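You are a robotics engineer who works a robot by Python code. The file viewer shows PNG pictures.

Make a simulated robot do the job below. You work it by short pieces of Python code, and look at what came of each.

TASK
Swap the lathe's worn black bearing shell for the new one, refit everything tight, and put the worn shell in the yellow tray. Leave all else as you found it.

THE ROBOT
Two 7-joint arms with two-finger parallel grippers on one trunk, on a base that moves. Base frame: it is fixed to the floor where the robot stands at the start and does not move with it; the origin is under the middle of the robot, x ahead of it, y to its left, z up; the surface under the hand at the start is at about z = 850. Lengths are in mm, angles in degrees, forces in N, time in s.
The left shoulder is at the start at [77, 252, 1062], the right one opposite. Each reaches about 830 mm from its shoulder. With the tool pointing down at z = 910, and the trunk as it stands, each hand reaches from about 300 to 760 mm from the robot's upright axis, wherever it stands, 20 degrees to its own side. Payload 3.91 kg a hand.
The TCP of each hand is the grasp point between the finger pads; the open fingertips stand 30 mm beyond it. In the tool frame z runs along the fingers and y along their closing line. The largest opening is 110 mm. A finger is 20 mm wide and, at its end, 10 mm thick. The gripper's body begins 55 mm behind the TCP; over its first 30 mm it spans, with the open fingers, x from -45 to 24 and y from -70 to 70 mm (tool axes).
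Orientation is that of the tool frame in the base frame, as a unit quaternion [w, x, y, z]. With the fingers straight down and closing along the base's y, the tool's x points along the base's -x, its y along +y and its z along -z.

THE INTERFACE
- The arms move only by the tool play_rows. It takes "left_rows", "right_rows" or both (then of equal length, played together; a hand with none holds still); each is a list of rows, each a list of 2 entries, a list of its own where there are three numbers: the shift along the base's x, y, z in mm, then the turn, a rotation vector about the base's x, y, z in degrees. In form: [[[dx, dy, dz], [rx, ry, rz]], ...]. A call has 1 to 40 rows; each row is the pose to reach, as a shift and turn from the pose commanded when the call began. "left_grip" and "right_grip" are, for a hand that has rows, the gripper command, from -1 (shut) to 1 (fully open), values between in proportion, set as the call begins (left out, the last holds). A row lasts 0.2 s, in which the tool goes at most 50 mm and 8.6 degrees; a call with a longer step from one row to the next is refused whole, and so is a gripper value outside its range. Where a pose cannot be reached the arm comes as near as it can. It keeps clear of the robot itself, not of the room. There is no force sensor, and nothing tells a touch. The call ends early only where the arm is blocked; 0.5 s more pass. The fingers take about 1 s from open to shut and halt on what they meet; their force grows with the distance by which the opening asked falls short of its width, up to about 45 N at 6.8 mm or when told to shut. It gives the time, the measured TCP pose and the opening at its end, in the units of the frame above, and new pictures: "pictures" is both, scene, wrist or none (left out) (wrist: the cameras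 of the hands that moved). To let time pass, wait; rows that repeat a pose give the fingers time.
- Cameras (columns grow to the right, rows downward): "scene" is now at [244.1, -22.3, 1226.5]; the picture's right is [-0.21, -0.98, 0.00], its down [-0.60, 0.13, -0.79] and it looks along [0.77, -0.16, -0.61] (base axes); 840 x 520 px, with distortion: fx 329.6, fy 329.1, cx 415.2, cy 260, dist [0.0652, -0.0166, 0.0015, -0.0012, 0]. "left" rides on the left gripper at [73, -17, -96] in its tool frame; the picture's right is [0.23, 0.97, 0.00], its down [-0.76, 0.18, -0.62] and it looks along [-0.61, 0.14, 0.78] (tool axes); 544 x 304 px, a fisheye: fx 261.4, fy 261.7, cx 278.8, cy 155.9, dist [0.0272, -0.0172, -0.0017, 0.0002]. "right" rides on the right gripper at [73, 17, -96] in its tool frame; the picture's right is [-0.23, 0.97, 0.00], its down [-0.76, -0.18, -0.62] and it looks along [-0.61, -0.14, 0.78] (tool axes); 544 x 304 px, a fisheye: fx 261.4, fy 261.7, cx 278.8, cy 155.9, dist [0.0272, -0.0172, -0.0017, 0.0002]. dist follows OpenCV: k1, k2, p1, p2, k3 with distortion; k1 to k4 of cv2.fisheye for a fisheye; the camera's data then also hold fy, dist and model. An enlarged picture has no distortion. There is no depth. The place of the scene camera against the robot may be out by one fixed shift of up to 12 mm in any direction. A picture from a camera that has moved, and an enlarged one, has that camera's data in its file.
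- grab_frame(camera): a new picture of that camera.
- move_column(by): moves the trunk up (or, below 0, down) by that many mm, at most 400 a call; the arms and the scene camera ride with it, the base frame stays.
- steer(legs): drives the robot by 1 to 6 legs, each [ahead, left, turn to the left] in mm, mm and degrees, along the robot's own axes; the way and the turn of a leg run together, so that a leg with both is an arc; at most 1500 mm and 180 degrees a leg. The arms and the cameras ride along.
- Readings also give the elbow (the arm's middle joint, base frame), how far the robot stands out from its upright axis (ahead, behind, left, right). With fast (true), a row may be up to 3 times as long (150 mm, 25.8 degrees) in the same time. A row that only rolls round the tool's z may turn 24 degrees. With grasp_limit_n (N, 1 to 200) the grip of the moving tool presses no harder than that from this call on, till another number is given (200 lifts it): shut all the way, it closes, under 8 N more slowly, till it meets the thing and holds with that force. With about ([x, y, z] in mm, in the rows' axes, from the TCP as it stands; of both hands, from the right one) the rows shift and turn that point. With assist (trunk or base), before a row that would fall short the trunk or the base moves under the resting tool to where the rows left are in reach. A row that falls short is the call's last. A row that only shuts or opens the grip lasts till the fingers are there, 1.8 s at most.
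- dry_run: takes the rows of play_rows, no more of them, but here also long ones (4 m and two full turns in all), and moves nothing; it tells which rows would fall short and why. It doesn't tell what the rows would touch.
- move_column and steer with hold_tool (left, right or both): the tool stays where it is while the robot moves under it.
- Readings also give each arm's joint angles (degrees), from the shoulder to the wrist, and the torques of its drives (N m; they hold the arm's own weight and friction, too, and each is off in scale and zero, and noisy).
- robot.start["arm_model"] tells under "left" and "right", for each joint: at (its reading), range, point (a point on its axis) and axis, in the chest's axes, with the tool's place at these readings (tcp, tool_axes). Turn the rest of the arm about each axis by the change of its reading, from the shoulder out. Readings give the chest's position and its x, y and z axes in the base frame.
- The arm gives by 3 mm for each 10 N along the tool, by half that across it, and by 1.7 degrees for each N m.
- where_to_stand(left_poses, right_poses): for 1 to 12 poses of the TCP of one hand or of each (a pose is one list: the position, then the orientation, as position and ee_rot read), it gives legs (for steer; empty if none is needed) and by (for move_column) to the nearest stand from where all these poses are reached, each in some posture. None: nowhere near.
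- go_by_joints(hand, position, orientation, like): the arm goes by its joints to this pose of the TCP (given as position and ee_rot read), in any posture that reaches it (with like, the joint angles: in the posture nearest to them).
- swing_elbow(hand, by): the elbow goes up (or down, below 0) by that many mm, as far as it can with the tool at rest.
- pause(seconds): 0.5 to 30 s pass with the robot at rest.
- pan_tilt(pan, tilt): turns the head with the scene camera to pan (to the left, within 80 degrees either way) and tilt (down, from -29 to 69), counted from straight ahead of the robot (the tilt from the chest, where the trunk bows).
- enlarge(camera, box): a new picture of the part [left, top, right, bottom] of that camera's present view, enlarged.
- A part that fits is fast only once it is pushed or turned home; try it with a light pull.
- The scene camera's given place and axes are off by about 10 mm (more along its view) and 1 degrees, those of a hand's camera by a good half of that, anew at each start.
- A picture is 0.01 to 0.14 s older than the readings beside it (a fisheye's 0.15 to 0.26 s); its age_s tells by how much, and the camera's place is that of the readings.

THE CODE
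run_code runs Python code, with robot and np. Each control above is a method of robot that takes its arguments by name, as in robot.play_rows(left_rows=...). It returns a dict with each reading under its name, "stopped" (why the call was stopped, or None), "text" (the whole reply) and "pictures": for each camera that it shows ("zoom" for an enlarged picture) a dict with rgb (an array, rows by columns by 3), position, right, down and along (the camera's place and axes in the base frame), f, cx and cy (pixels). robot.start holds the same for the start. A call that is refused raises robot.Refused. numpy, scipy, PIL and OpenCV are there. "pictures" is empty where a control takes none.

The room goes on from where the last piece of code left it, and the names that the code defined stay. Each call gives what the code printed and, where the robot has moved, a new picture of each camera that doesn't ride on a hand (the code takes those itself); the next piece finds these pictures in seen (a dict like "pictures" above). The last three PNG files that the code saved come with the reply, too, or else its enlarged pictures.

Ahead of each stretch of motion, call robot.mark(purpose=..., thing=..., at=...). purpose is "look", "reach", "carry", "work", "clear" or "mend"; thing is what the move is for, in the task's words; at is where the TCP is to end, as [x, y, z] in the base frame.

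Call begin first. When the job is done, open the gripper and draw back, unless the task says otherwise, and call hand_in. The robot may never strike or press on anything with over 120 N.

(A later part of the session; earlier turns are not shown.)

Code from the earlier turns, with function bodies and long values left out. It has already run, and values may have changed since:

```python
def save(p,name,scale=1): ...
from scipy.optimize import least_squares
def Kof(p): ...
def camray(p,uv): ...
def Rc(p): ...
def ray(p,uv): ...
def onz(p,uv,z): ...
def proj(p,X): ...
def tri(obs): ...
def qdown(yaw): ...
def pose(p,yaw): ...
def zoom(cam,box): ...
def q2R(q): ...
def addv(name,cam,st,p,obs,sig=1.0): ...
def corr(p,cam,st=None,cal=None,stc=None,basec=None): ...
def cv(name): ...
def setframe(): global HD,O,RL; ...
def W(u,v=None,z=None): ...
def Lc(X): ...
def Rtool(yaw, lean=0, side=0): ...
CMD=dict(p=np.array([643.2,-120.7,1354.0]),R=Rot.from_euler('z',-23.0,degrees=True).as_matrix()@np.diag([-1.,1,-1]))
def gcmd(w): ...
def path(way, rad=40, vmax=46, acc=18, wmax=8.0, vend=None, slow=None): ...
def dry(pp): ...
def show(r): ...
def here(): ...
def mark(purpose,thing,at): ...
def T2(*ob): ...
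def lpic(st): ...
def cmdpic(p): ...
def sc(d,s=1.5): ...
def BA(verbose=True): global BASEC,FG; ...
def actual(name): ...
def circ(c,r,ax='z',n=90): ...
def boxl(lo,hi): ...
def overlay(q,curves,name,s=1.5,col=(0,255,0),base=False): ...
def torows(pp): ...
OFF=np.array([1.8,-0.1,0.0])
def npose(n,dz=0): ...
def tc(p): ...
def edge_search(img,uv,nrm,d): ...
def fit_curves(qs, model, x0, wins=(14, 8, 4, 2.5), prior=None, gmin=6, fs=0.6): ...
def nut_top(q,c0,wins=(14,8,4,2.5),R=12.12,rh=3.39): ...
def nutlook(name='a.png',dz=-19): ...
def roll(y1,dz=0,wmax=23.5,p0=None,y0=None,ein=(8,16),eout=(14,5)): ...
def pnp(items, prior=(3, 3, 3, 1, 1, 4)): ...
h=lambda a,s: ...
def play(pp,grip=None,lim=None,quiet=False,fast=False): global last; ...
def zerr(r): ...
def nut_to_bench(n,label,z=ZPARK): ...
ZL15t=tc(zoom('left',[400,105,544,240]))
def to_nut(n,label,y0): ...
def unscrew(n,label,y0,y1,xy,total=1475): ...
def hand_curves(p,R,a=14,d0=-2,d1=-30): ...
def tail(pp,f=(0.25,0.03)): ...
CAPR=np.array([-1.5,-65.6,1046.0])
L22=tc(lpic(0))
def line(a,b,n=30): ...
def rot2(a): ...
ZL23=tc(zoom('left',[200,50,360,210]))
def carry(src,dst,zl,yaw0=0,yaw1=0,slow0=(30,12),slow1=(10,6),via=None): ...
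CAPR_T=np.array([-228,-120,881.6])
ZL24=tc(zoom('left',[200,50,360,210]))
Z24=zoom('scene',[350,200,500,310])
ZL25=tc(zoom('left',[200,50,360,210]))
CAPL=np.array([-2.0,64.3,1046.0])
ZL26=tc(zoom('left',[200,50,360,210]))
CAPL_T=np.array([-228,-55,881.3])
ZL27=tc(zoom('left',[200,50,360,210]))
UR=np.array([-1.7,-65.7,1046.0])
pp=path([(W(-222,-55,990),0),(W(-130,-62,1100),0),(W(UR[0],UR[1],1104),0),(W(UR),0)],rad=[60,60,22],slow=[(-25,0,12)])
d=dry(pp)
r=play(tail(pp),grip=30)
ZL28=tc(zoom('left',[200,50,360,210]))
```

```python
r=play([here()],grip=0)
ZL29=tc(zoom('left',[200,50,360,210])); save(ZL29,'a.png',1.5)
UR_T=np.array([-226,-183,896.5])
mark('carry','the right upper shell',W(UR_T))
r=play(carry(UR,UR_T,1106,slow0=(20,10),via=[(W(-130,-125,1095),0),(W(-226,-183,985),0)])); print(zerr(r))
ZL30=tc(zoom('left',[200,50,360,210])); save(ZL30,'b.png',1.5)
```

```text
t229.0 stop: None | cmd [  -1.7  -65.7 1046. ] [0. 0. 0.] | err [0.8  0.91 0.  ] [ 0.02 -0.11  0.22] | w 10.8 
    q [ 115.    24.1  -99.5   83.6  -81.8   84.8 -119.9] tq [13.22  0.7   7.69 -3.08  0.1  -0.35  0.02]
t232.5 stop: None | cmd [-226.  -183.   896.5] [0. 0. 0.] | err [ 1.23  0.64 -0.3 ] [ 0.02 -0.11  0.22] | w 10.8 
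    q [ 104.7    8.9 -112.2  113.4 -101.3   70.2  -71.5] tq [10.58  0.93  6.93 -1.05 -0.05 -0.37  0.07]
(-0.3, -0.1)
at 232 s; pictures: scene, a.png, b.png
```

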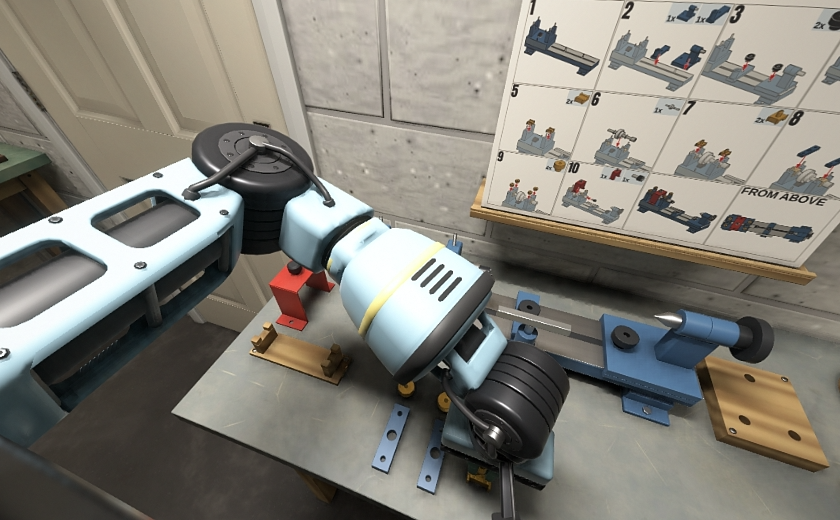

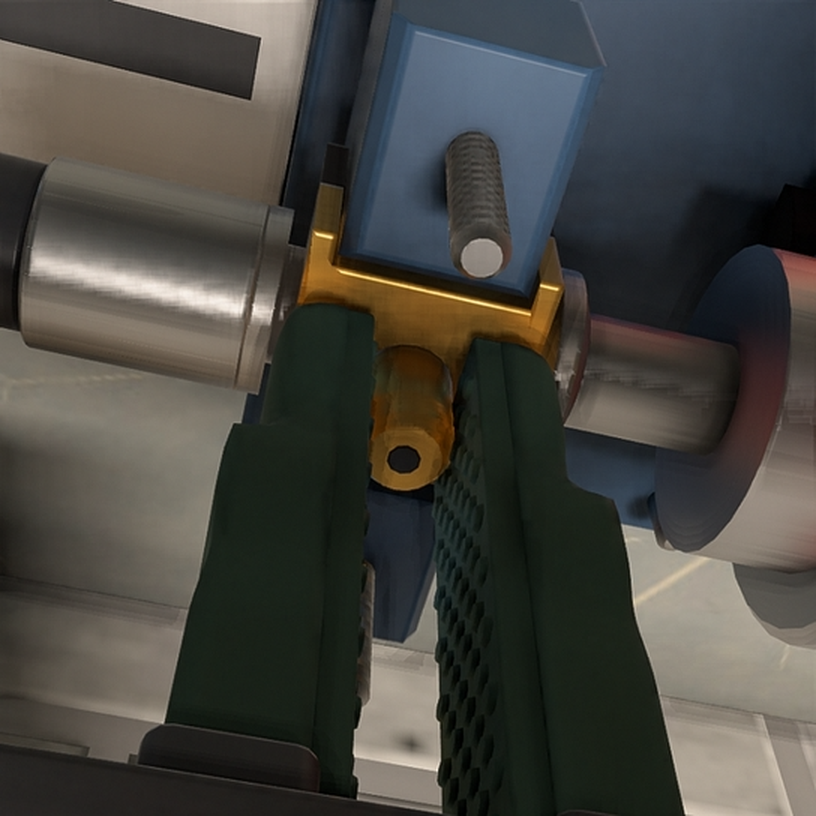

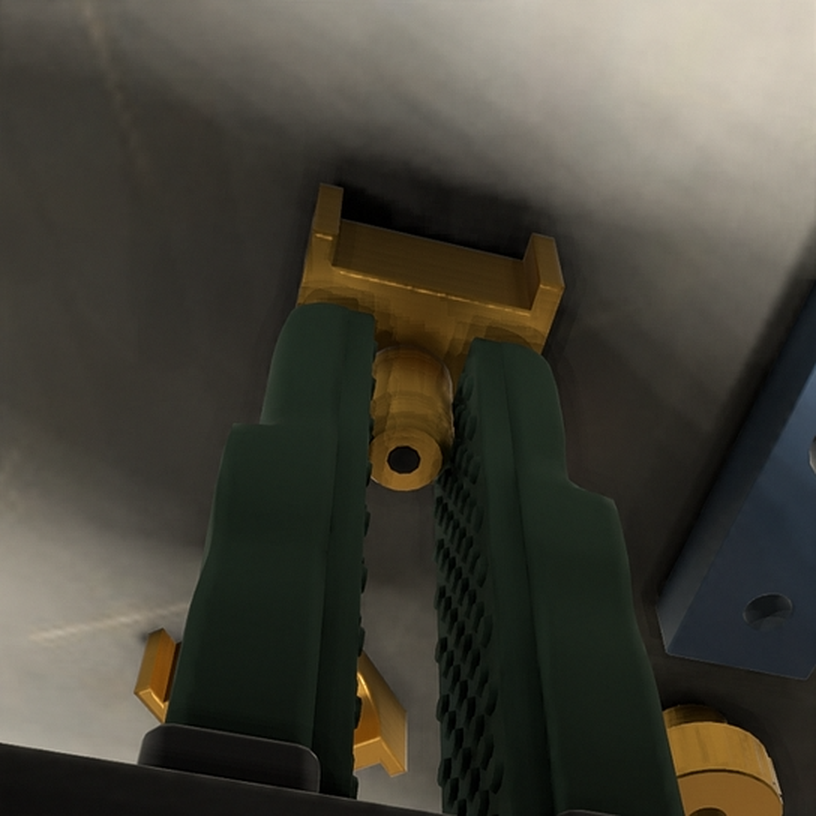

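```python
mark('clear','the right upper shell',CMD['p']+[0,0,40])
r=play([here()],grip=30,quiet=True)
ZL31=tc(zoom('left',[200,50,360,210])); save(ZL31,'c.png',1)
UL=np.array([-1.9,64.3,1046.0])
mark('reach','the left upper shell',W(UL))
pp=path([(W(-222,-178,985),0),(W(-130,-40,1100),0),(W(UL[0],UL[1],1104),0),(W(UL),0)],rad=[60,60,22],slow=[(-25,0,12)])
d=dry(pp); assert d.startswith('every'),d
r=play(pp)
r=play([here()],grip=0)
ZL32=tc(zoom('left',[200,50,360,210])); save(ZL32,'a.png',1.5)
assert 9<r['left_grip_width']<12.5
UL_T=np.array([-120,12,896.0])
mark('carry','the left upper shell',W(UL_T))
r=play(carry(UL,UL_T,1106,slow0=(20,10),via=[(W(-122,12,1098),0)])); print(zerr(r))
mark('clear','the left upper shell',CMD['p']+[0,0,40])
r=play([here()],grip=30,quiet=True)
ZL33=tc(zoom('left',[200,50,360,210])); save(ZL33,'b.png',1)
```

```text
t236.4 stop: None | cmd [  -1.9   64.3 1046. ] [0. 0. 0.] | err [ 0.21 -0.94 -0.4 ] [ 0.02 -0.11  0.22] | w 29.8 
    q [ 117.1   41.4 -102.5   89.9  -82.1   84.4 -131.1] tq [12.46 -0.58  8.17 -3.67 -0.01 -0.45 -0.05]
t237.2 stop: None | cmd [  -1.9   64.3 1046. ] [0. 0. 0.] | err [ 0.3 -0.9 -0.4] [ 0.02 -0.11  0.22] | w 10.9 
    q [ 117.1   41.4 -102.5   89.9  -82.1   84.3 -131.1] tq [12.64 -0.56  7.86 -3.29  0.05 -0.28  0.05]
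t240.2 stop: None | cmd [-120.   12.  896.] [0. 0. 0.] | err [-0.83  1.56  0.4 ] [ 0.02 -0.11  0.22] | w 10.9 
    q [ 103.5   42.2 -110.9  112.3 -101.1   69.7 -105.8] tq [11.07  1.61  7.29 -0.33 -0.02 -0.39 -0.02]
(0.4, 1.3)
at 241 s; pictures: scene, c.png, a.png, b.png
```

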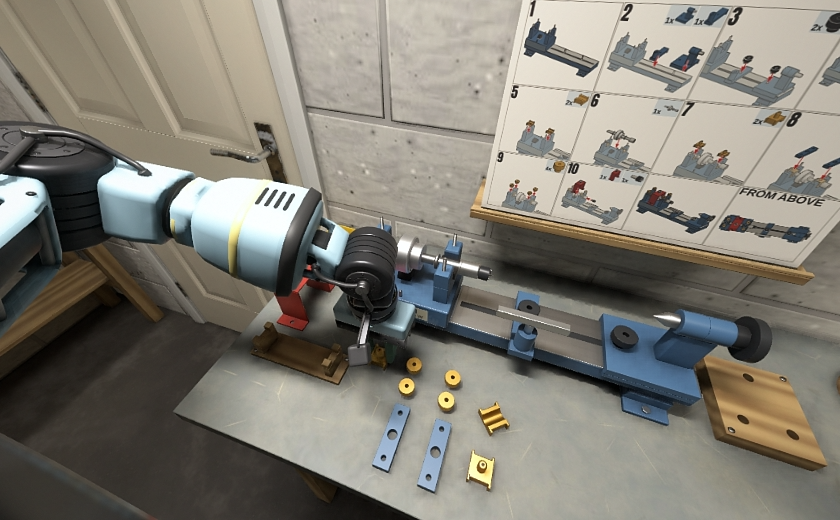

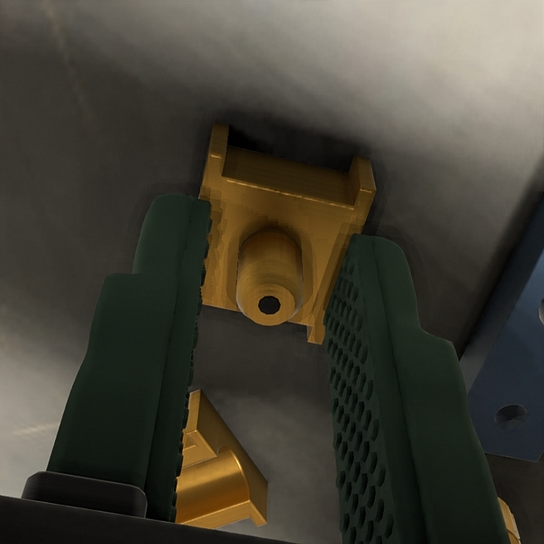

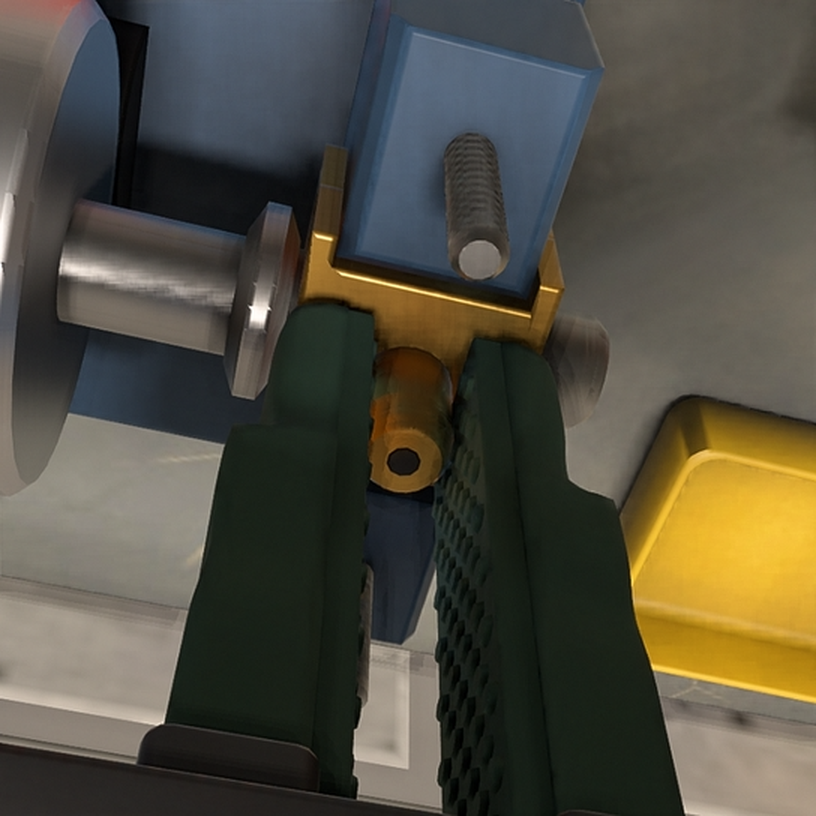

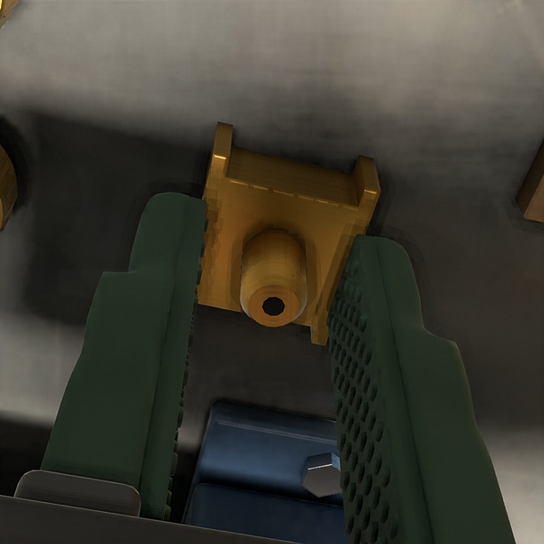

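```python
AX=np.array([0.3,998.4])  # u,z of the spindle axis, landmark frame
def ringv(v,r,u=AX[0],z=AX[1]): return circ([u,v,z],r,'v',80)
q=cv('Z8a')
def ringfit(q,pts,u=AX[0],z=AX[1],x0=(0,20)):
    def res(x):
        uv=proj(q,W(circ([u,x[0],z],x[1],'v',720)))
        return [np.min(np.linalg.norm(uv-p,axis=1)) for p in pts]
    s=least_squares(res,x0,diff_step=1e-3); return s.x,s.fun
prof=[(92,8),(49.5,8),(49.5,11.5),(45,11.5),(17,8),(17,28),(15,30),(-6,30),(-8,28),(-8,22),(-24,22),(-24,8),(-46.5,11.5),(-50.5,11.5),(-82,11.5),(-86,12),(-113,12),(-113,11),(-129,11)]
overlay(q,[ringv(*p) for p in prof],'a.png',1.8)
L22z=L22
overlay(ZL26,[ringv(v+0.1,r,-1.5) for v,r in prof],'b.png',1.8)
overlay(ZL23,[ringv(v+0.1,r,-1.5) for v,r in prof],'c.png',1.8)
```

```text
at 241 s; pictures: a.png, b.png, c.png
```

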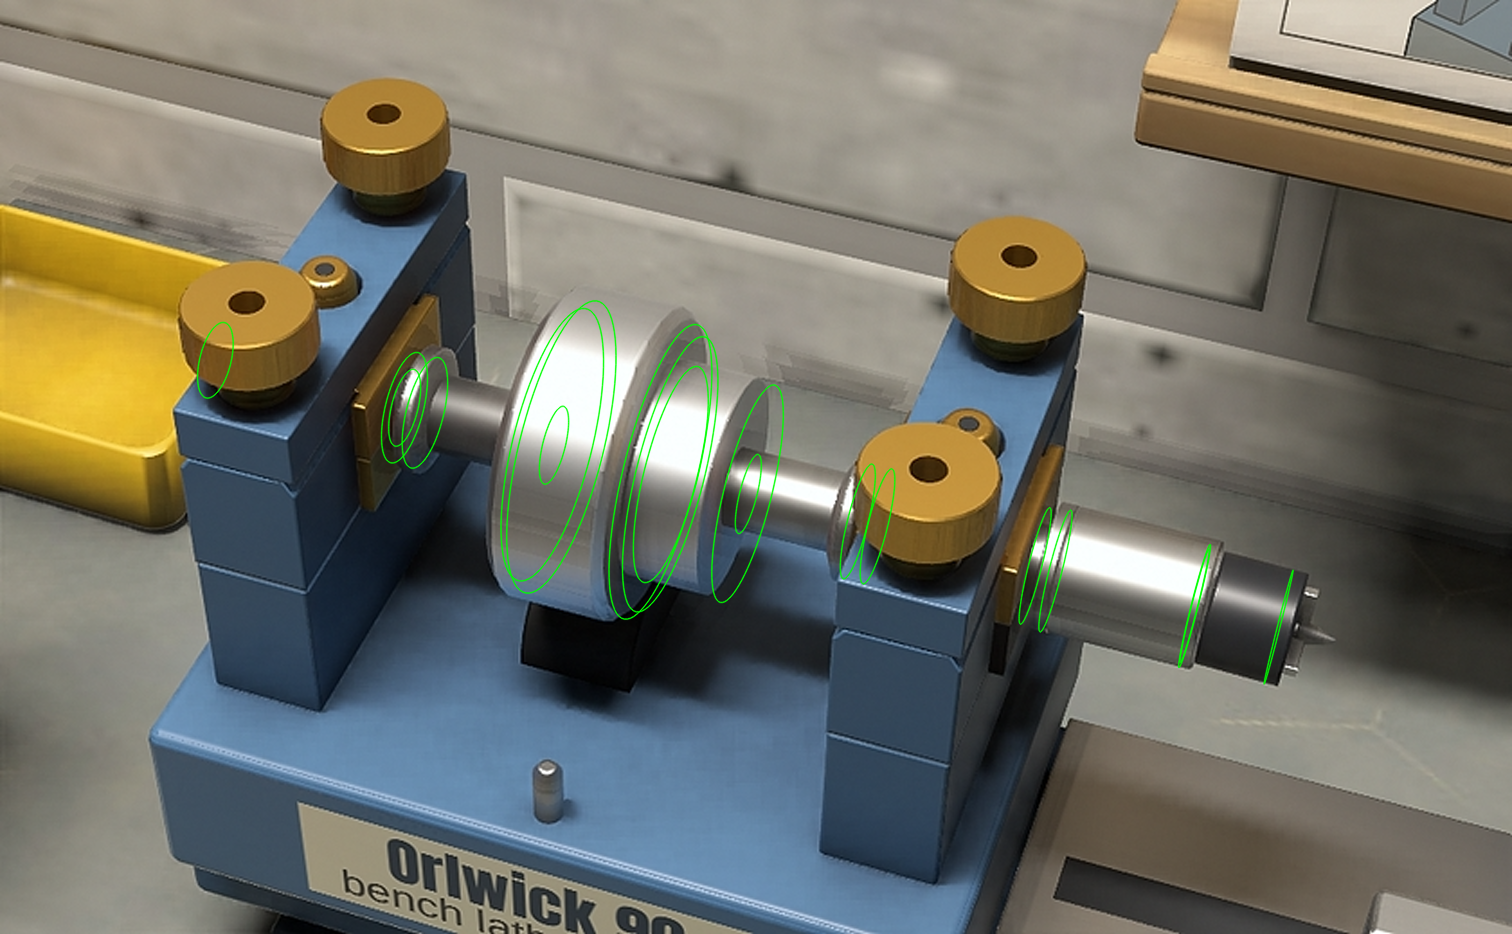

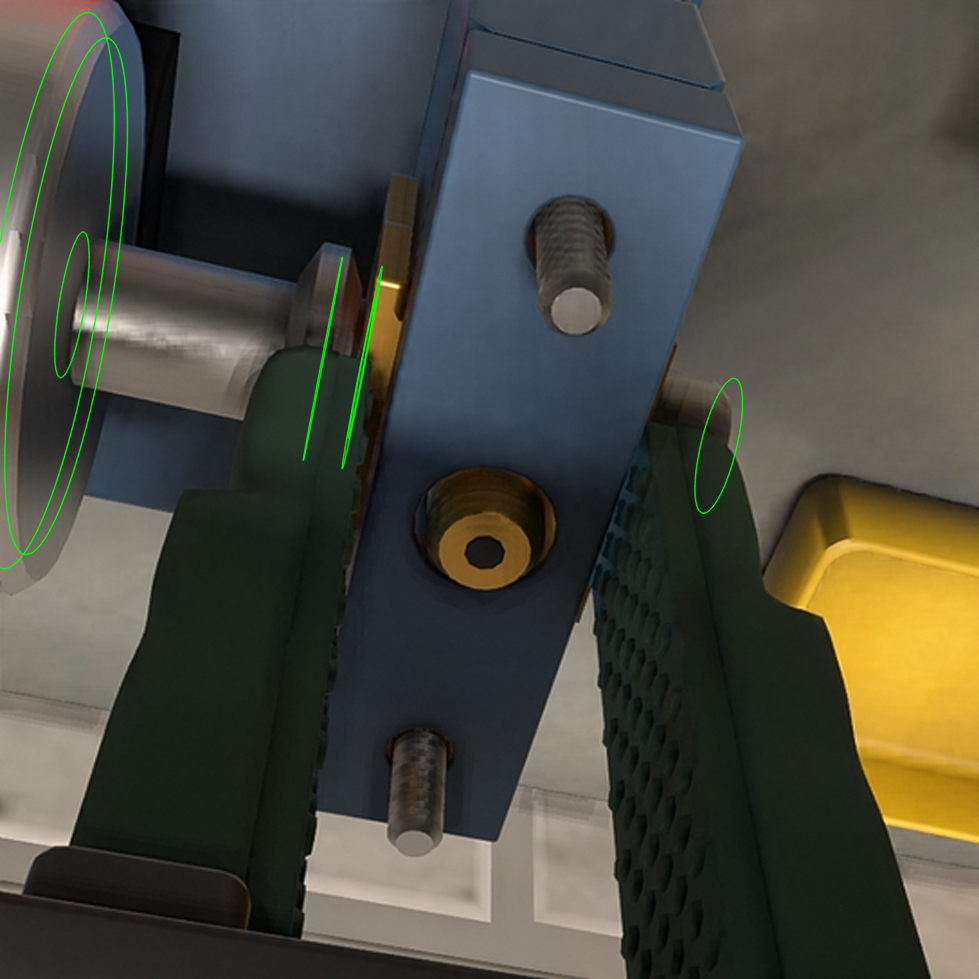

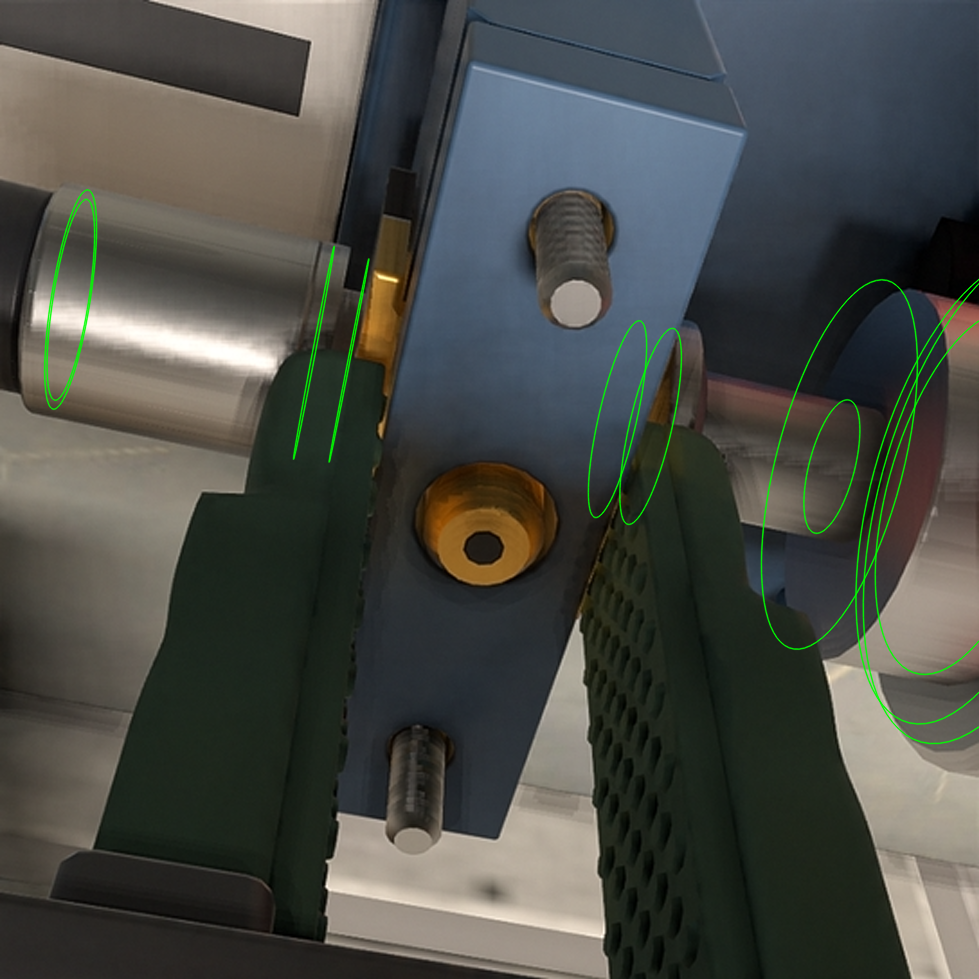

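```python
a=cv('Z5b'); b=cv('ZL4b'); c=cv('Z4b')
print('RF',T2((a,[398,342.5]),(b,[178,202]),(c,[468,333.5])))
print('RB',T2((a,[442,270.5]),(b,[152.5,271.5]),(c,[487,260])))
print('LF',T2((a,[76,227]),(b,[427,268]),(c,[91,424])))
print('LB',T2((a,[128,163]),(b,[394,333]),(c,[130,342.5])))
ZL33s=tc(zoom('left',[370,60,544,230])); save(ZL33s,'c.png',1.5)
def standc(u=-159.5,vs=(72.5,212),zt=902,zn=890,hw=12,w=24):
    E=[]
    for v in vs:
        E+=boxl([u-w,v-6,855.5],[u+w,v+6,zn])+boxl([u-w,v-6,zn],[u-hw,v+6,zt])+boxl([u+hw,v-6,zn],[u+w,v+6,zt])
    return E
overlay(a,standc(),'a.png',1.6); overlay(b,standc(),'b.png',2)
```

```text
RF (array([-174.34,   77.46,  892.8 ]), [array([0.5, 0.4]), array([ 0.5, -0. ]), array([ 0.1, -0.3])])
RB (array([-144.91,   77.9 ,  892.  ]), [array([-0.7,  0.7]), array([-0.2, -0. ]), array([ 0.1, -0.7])])
LF (array([-174.51,  207.62,  893.84]), [array([0. , 0.7]), array([ 1. , -0.2]), array([ 1.2, -1.2])])
LB (array([-144.98,  208.81,  892.25]), [array([-0.7,  1.3]), array([-0.2,  0. ]), array([ 0. , -1.3])])
at 241 s; pictures: c.png, a.png, b.png
```

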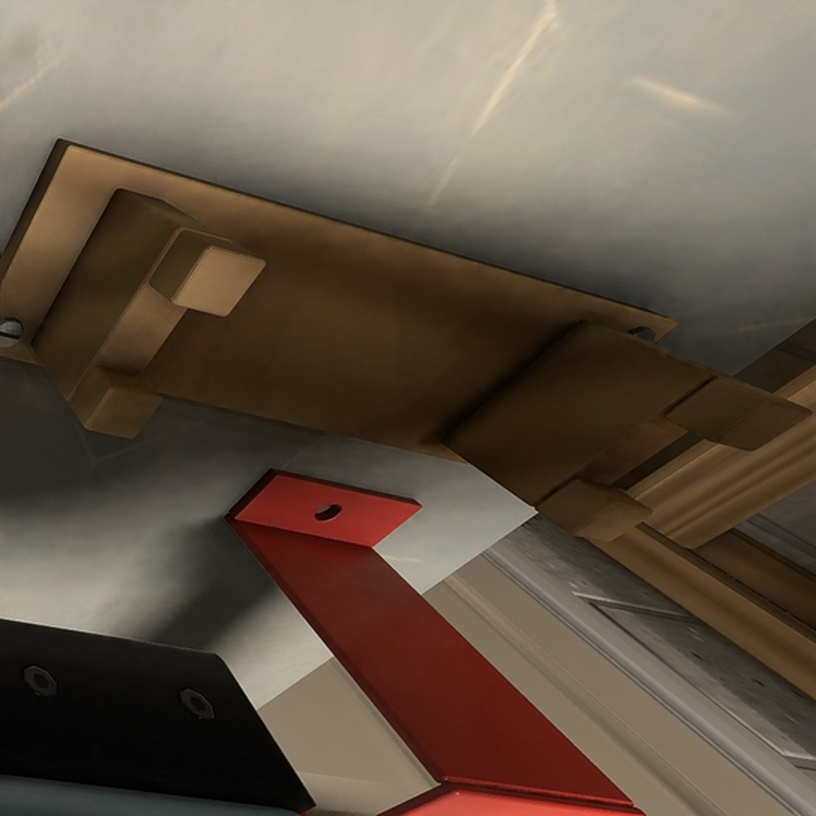

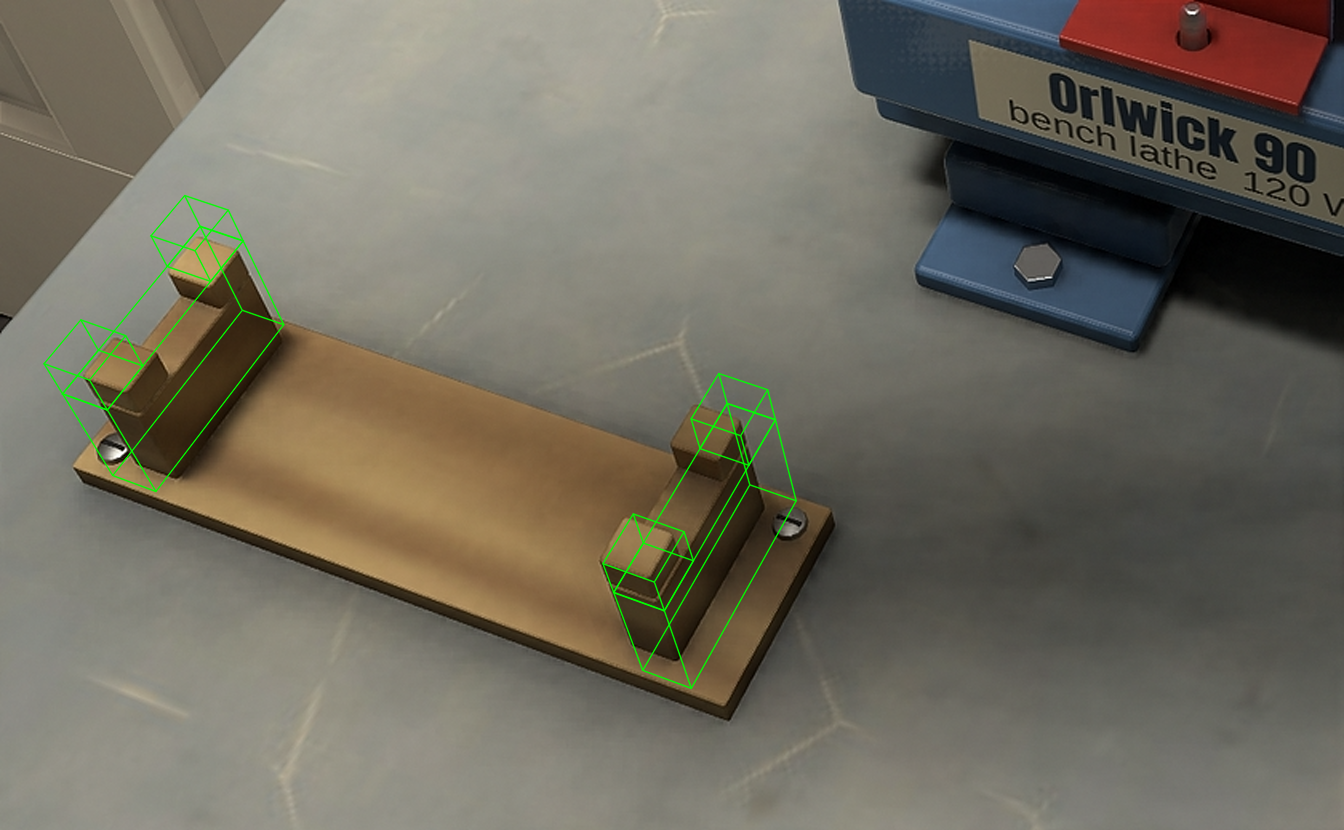

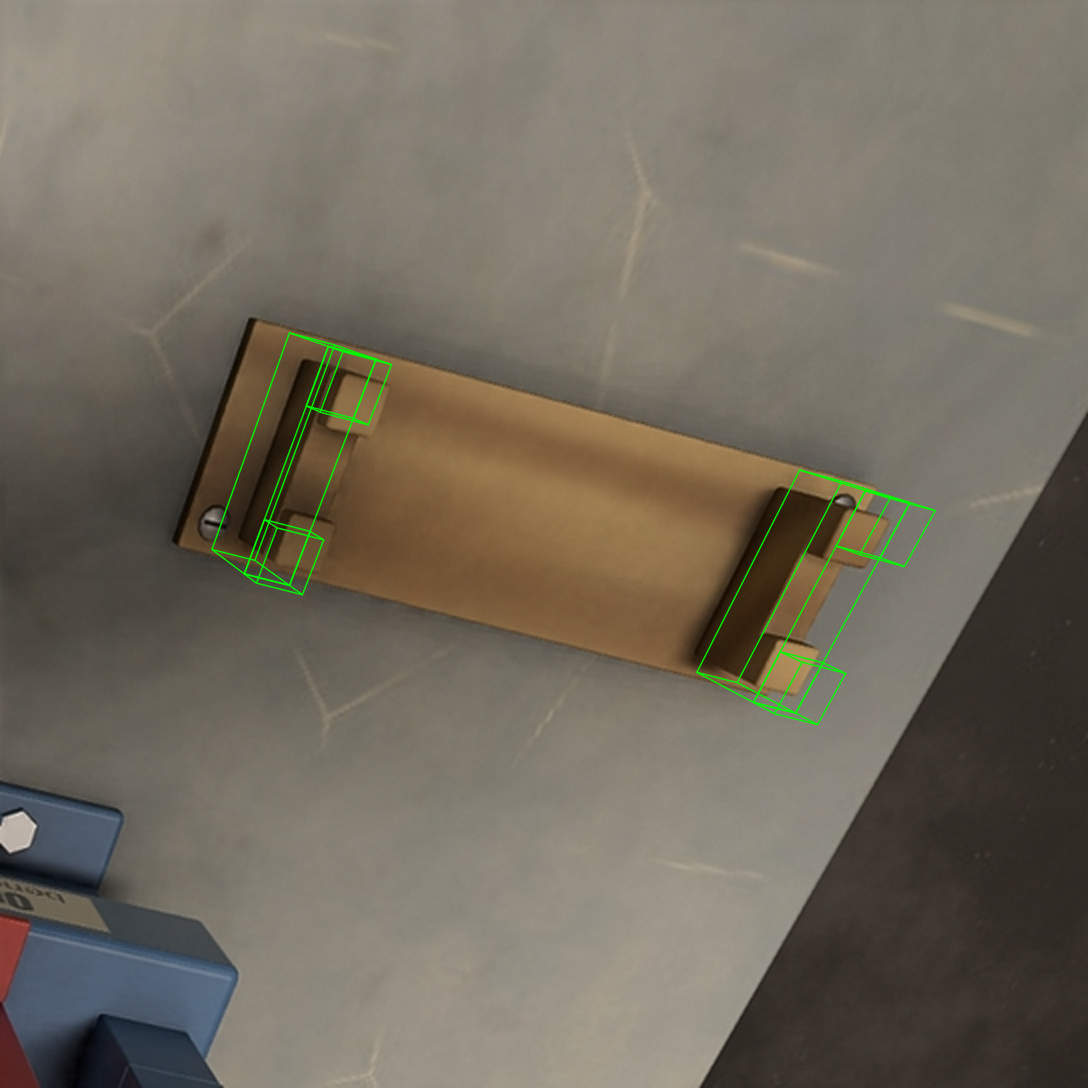

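```python
def stand_model(x,part='all'):
    u,v,zt,zn,hw,w,a=x; E=[]
    for dv in (-65.1,65.1):
        for s in (-1,1):
            c=[[s*hw,dv-6,zt],[s*w,dv-6,zt],[s*w,dv+6,zt],[s*hw,dv+6,zt],[s*hw,dv-6,zt]]
            E+=[line(c[i],c[i+1],10)[1:-1] for i in range(4)]
        E+=[line([-hw,dv-6,zn],[hw,dv-6,zn],12)[1:-1],line([-hw,dv+6,zn],[hw,dv+6,zn],12)[1:-1]]
    return [e@rot2(a).T+[u,v,0] for e in E]
x0=[-159.7,142.8,893,883,9.2,20.2,0]
overlay(a,stand_model(x0),'a.png',1.8)
overlay(ZL33s,[e-OFF for e in stand_model(x0)],'b.png',2.2)
overlay(ZL15t,[e-OFF for e in stand_model(x0)],'c.png',2.2)
```

```text
at 241 s; pictures: a.png, b.png, c.png
```

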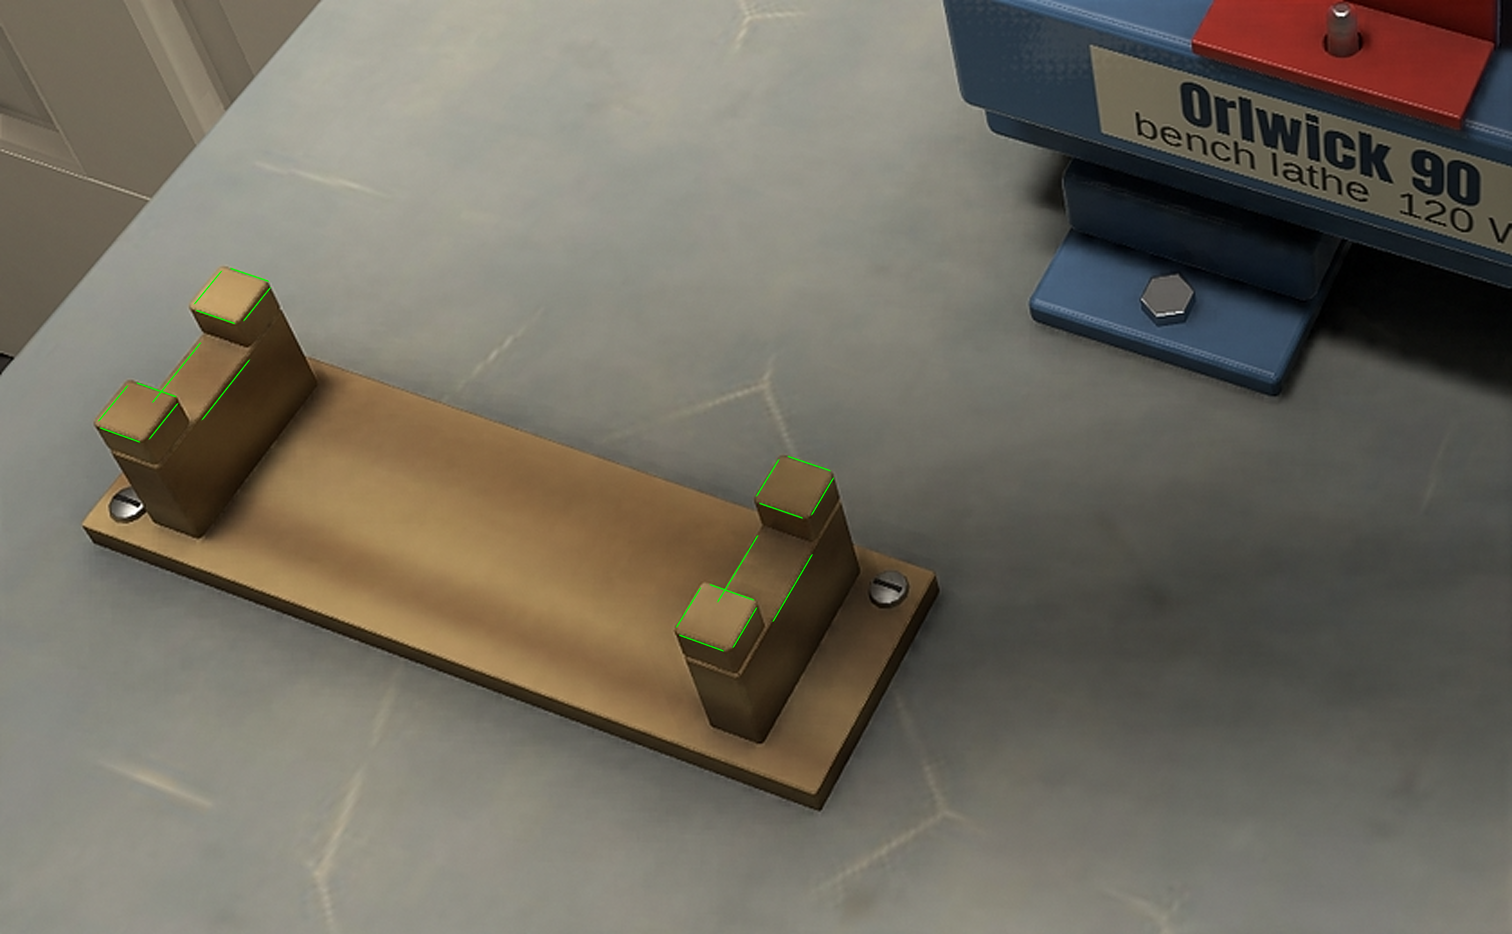

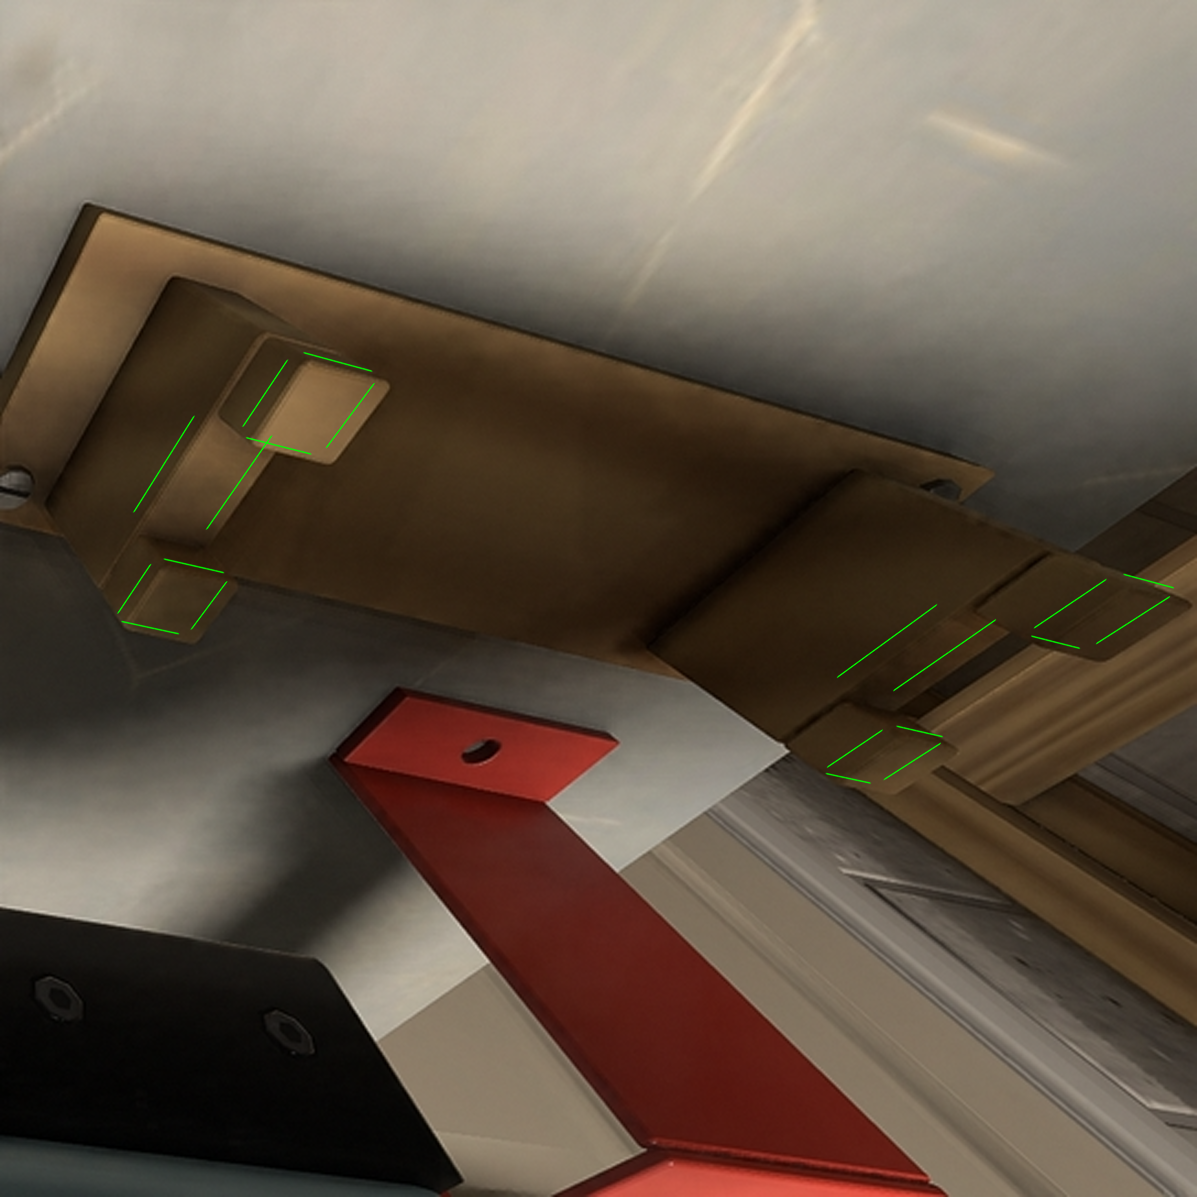

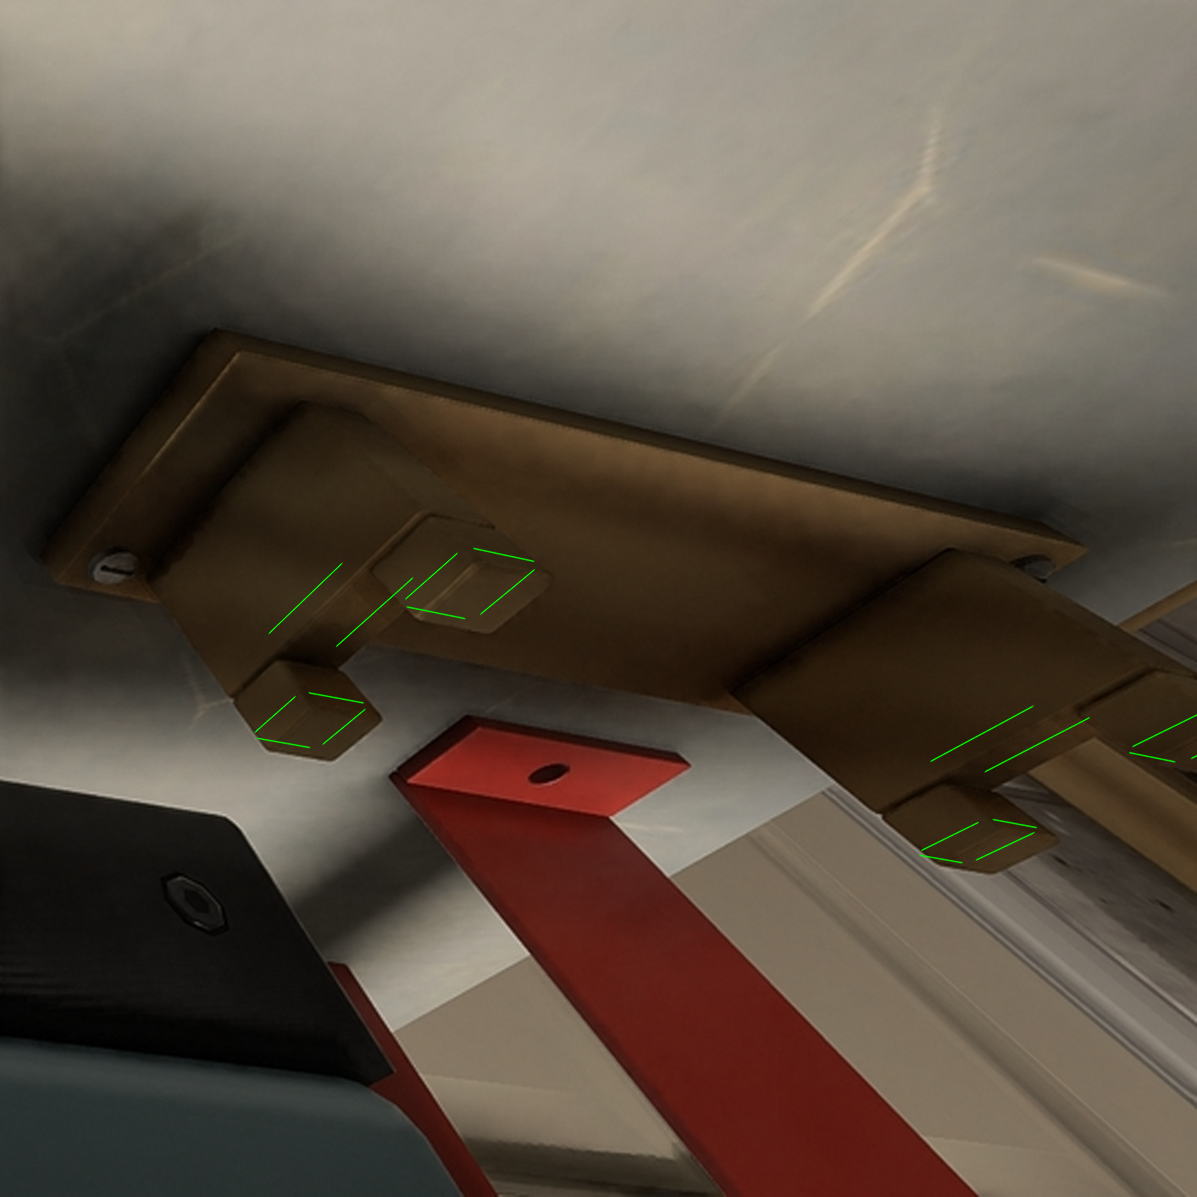

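```python
SP=np.array([-1.7,-1.0,1038.8])
mark('reach','the spindle',W(SP))
pp=path([(W(-120,10,1098),0),(W(SP[0],SP[1],1100),0),(W(SP),0)],rad=[60,25],slow=[(-25,0,12)])
d=dry(pp); assert d.startswith('every'),d
r=play(tail(pp),grip=53)
ZL34=tc(zoom('left',[130,50,420,210])); L34=tc(lpic(0))
prof=[(91,8),(48,8),(46,12.5),(43,12.5),(19,8),(19,30),(17,32),(-3,32),(-5,30),(-5,22),(-21,22),(-21,8),(-44,12.5),(-47,12.5),(-84.5,12),(-116,12),(-131,11)]
overlay(ZL34,[ringv(v+0.1,r_,-1.5) for v,r_ in prof],'a.png',2)
Z34=zoom('scene',[350,200,500,310]); save(Z34,'b.png')
```

```text
t243.7 stop: None | cmd [  -1.7   -1.  1038.8] [0. 0. 0.] | err [0.16 2.4  0.  ] [ 0.02 -0.11  0.22] | w 52.4 
    q [ 114.4   33.  -101.    87.6  -82.8   83.7 -124.8] tq [13.33  0.53  7.96 -3.23 -0.02 -0.42  0.07]
at 244 s; pictures: scene, a.png, b.png
```

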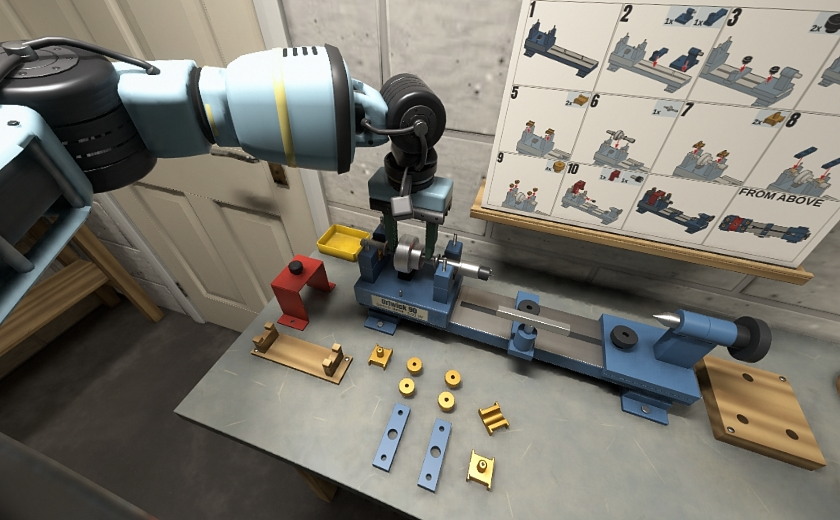

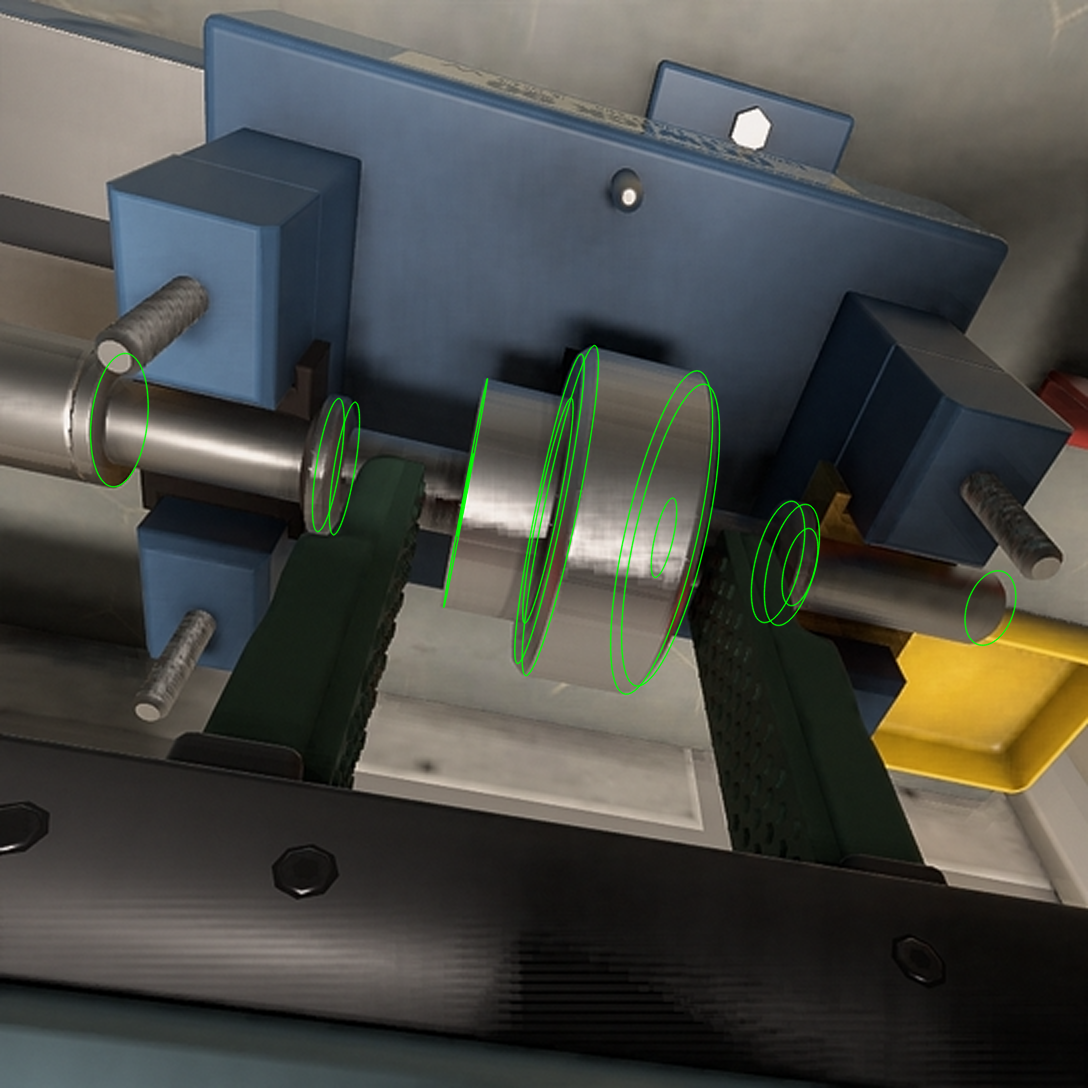

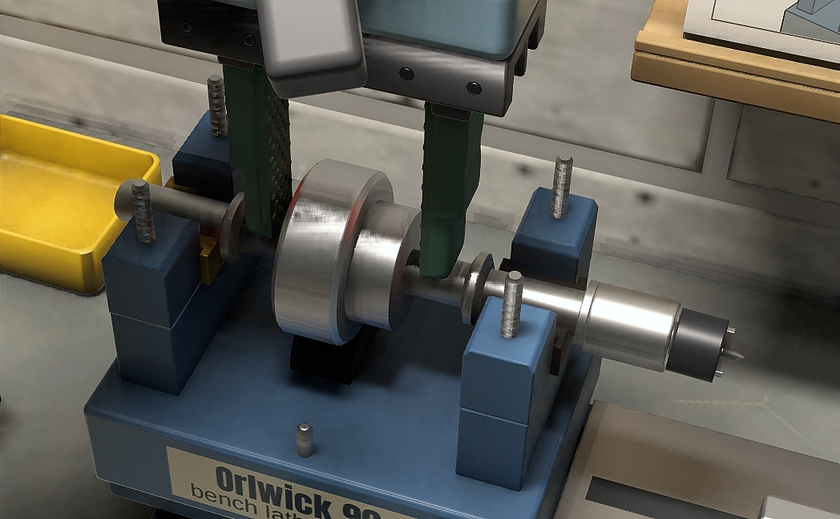

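```python
r=play([here()],grip=0)
SB=[90,50,440,220]
ZL35=tc(zoom('left',SB)); save(ZL35,'a.png',2)
SP_T=np.array([-161.2,142.7,932.5])
mark('carry','the spindle',W(SP_T))
r=play(tail(path([(W(SP+[0,0,66]),0)],vmax=22,acc=8),f=(0.2,))); print(zerr(r))
ZL36=tc(zoom('left',SB)); save(ZL36,'b.png',2)
Z36=zoom('scene',[340,150,520,310]); save(Z36,'c.png')
```

```text
t244.7 stop: None | cmd [  -1.7   -1.  1038.8] [0. 0. 0.] | err [0.11 2.27 0.  ] [ 0.02 -0.11  0.22] | w 39.7 
    q [ 114.5   33.  -101.    87.6  -82.8   83.7 -124.8] tq [13.5  -0.17  7.51 -2.99 -0.01 -0.28  0.11]
t246.6 stop: None | cmd [  -1.7   -1.  1104.8] [0. 0. 0.] | err [0.54 0.61 1.7 ] [ 0.13 -0.09  0.22] | w 39.7 
    q [ 120.9   32.5  -99.2   86.2  -77.8   89.7 -125.7] tq [15.75 -0.25 10.37 -5.26 -0.05 -0.52 -0.02]
(1.7, 0.8)
at 247 s; pictures: scene, a.png, b.png, c.png
```

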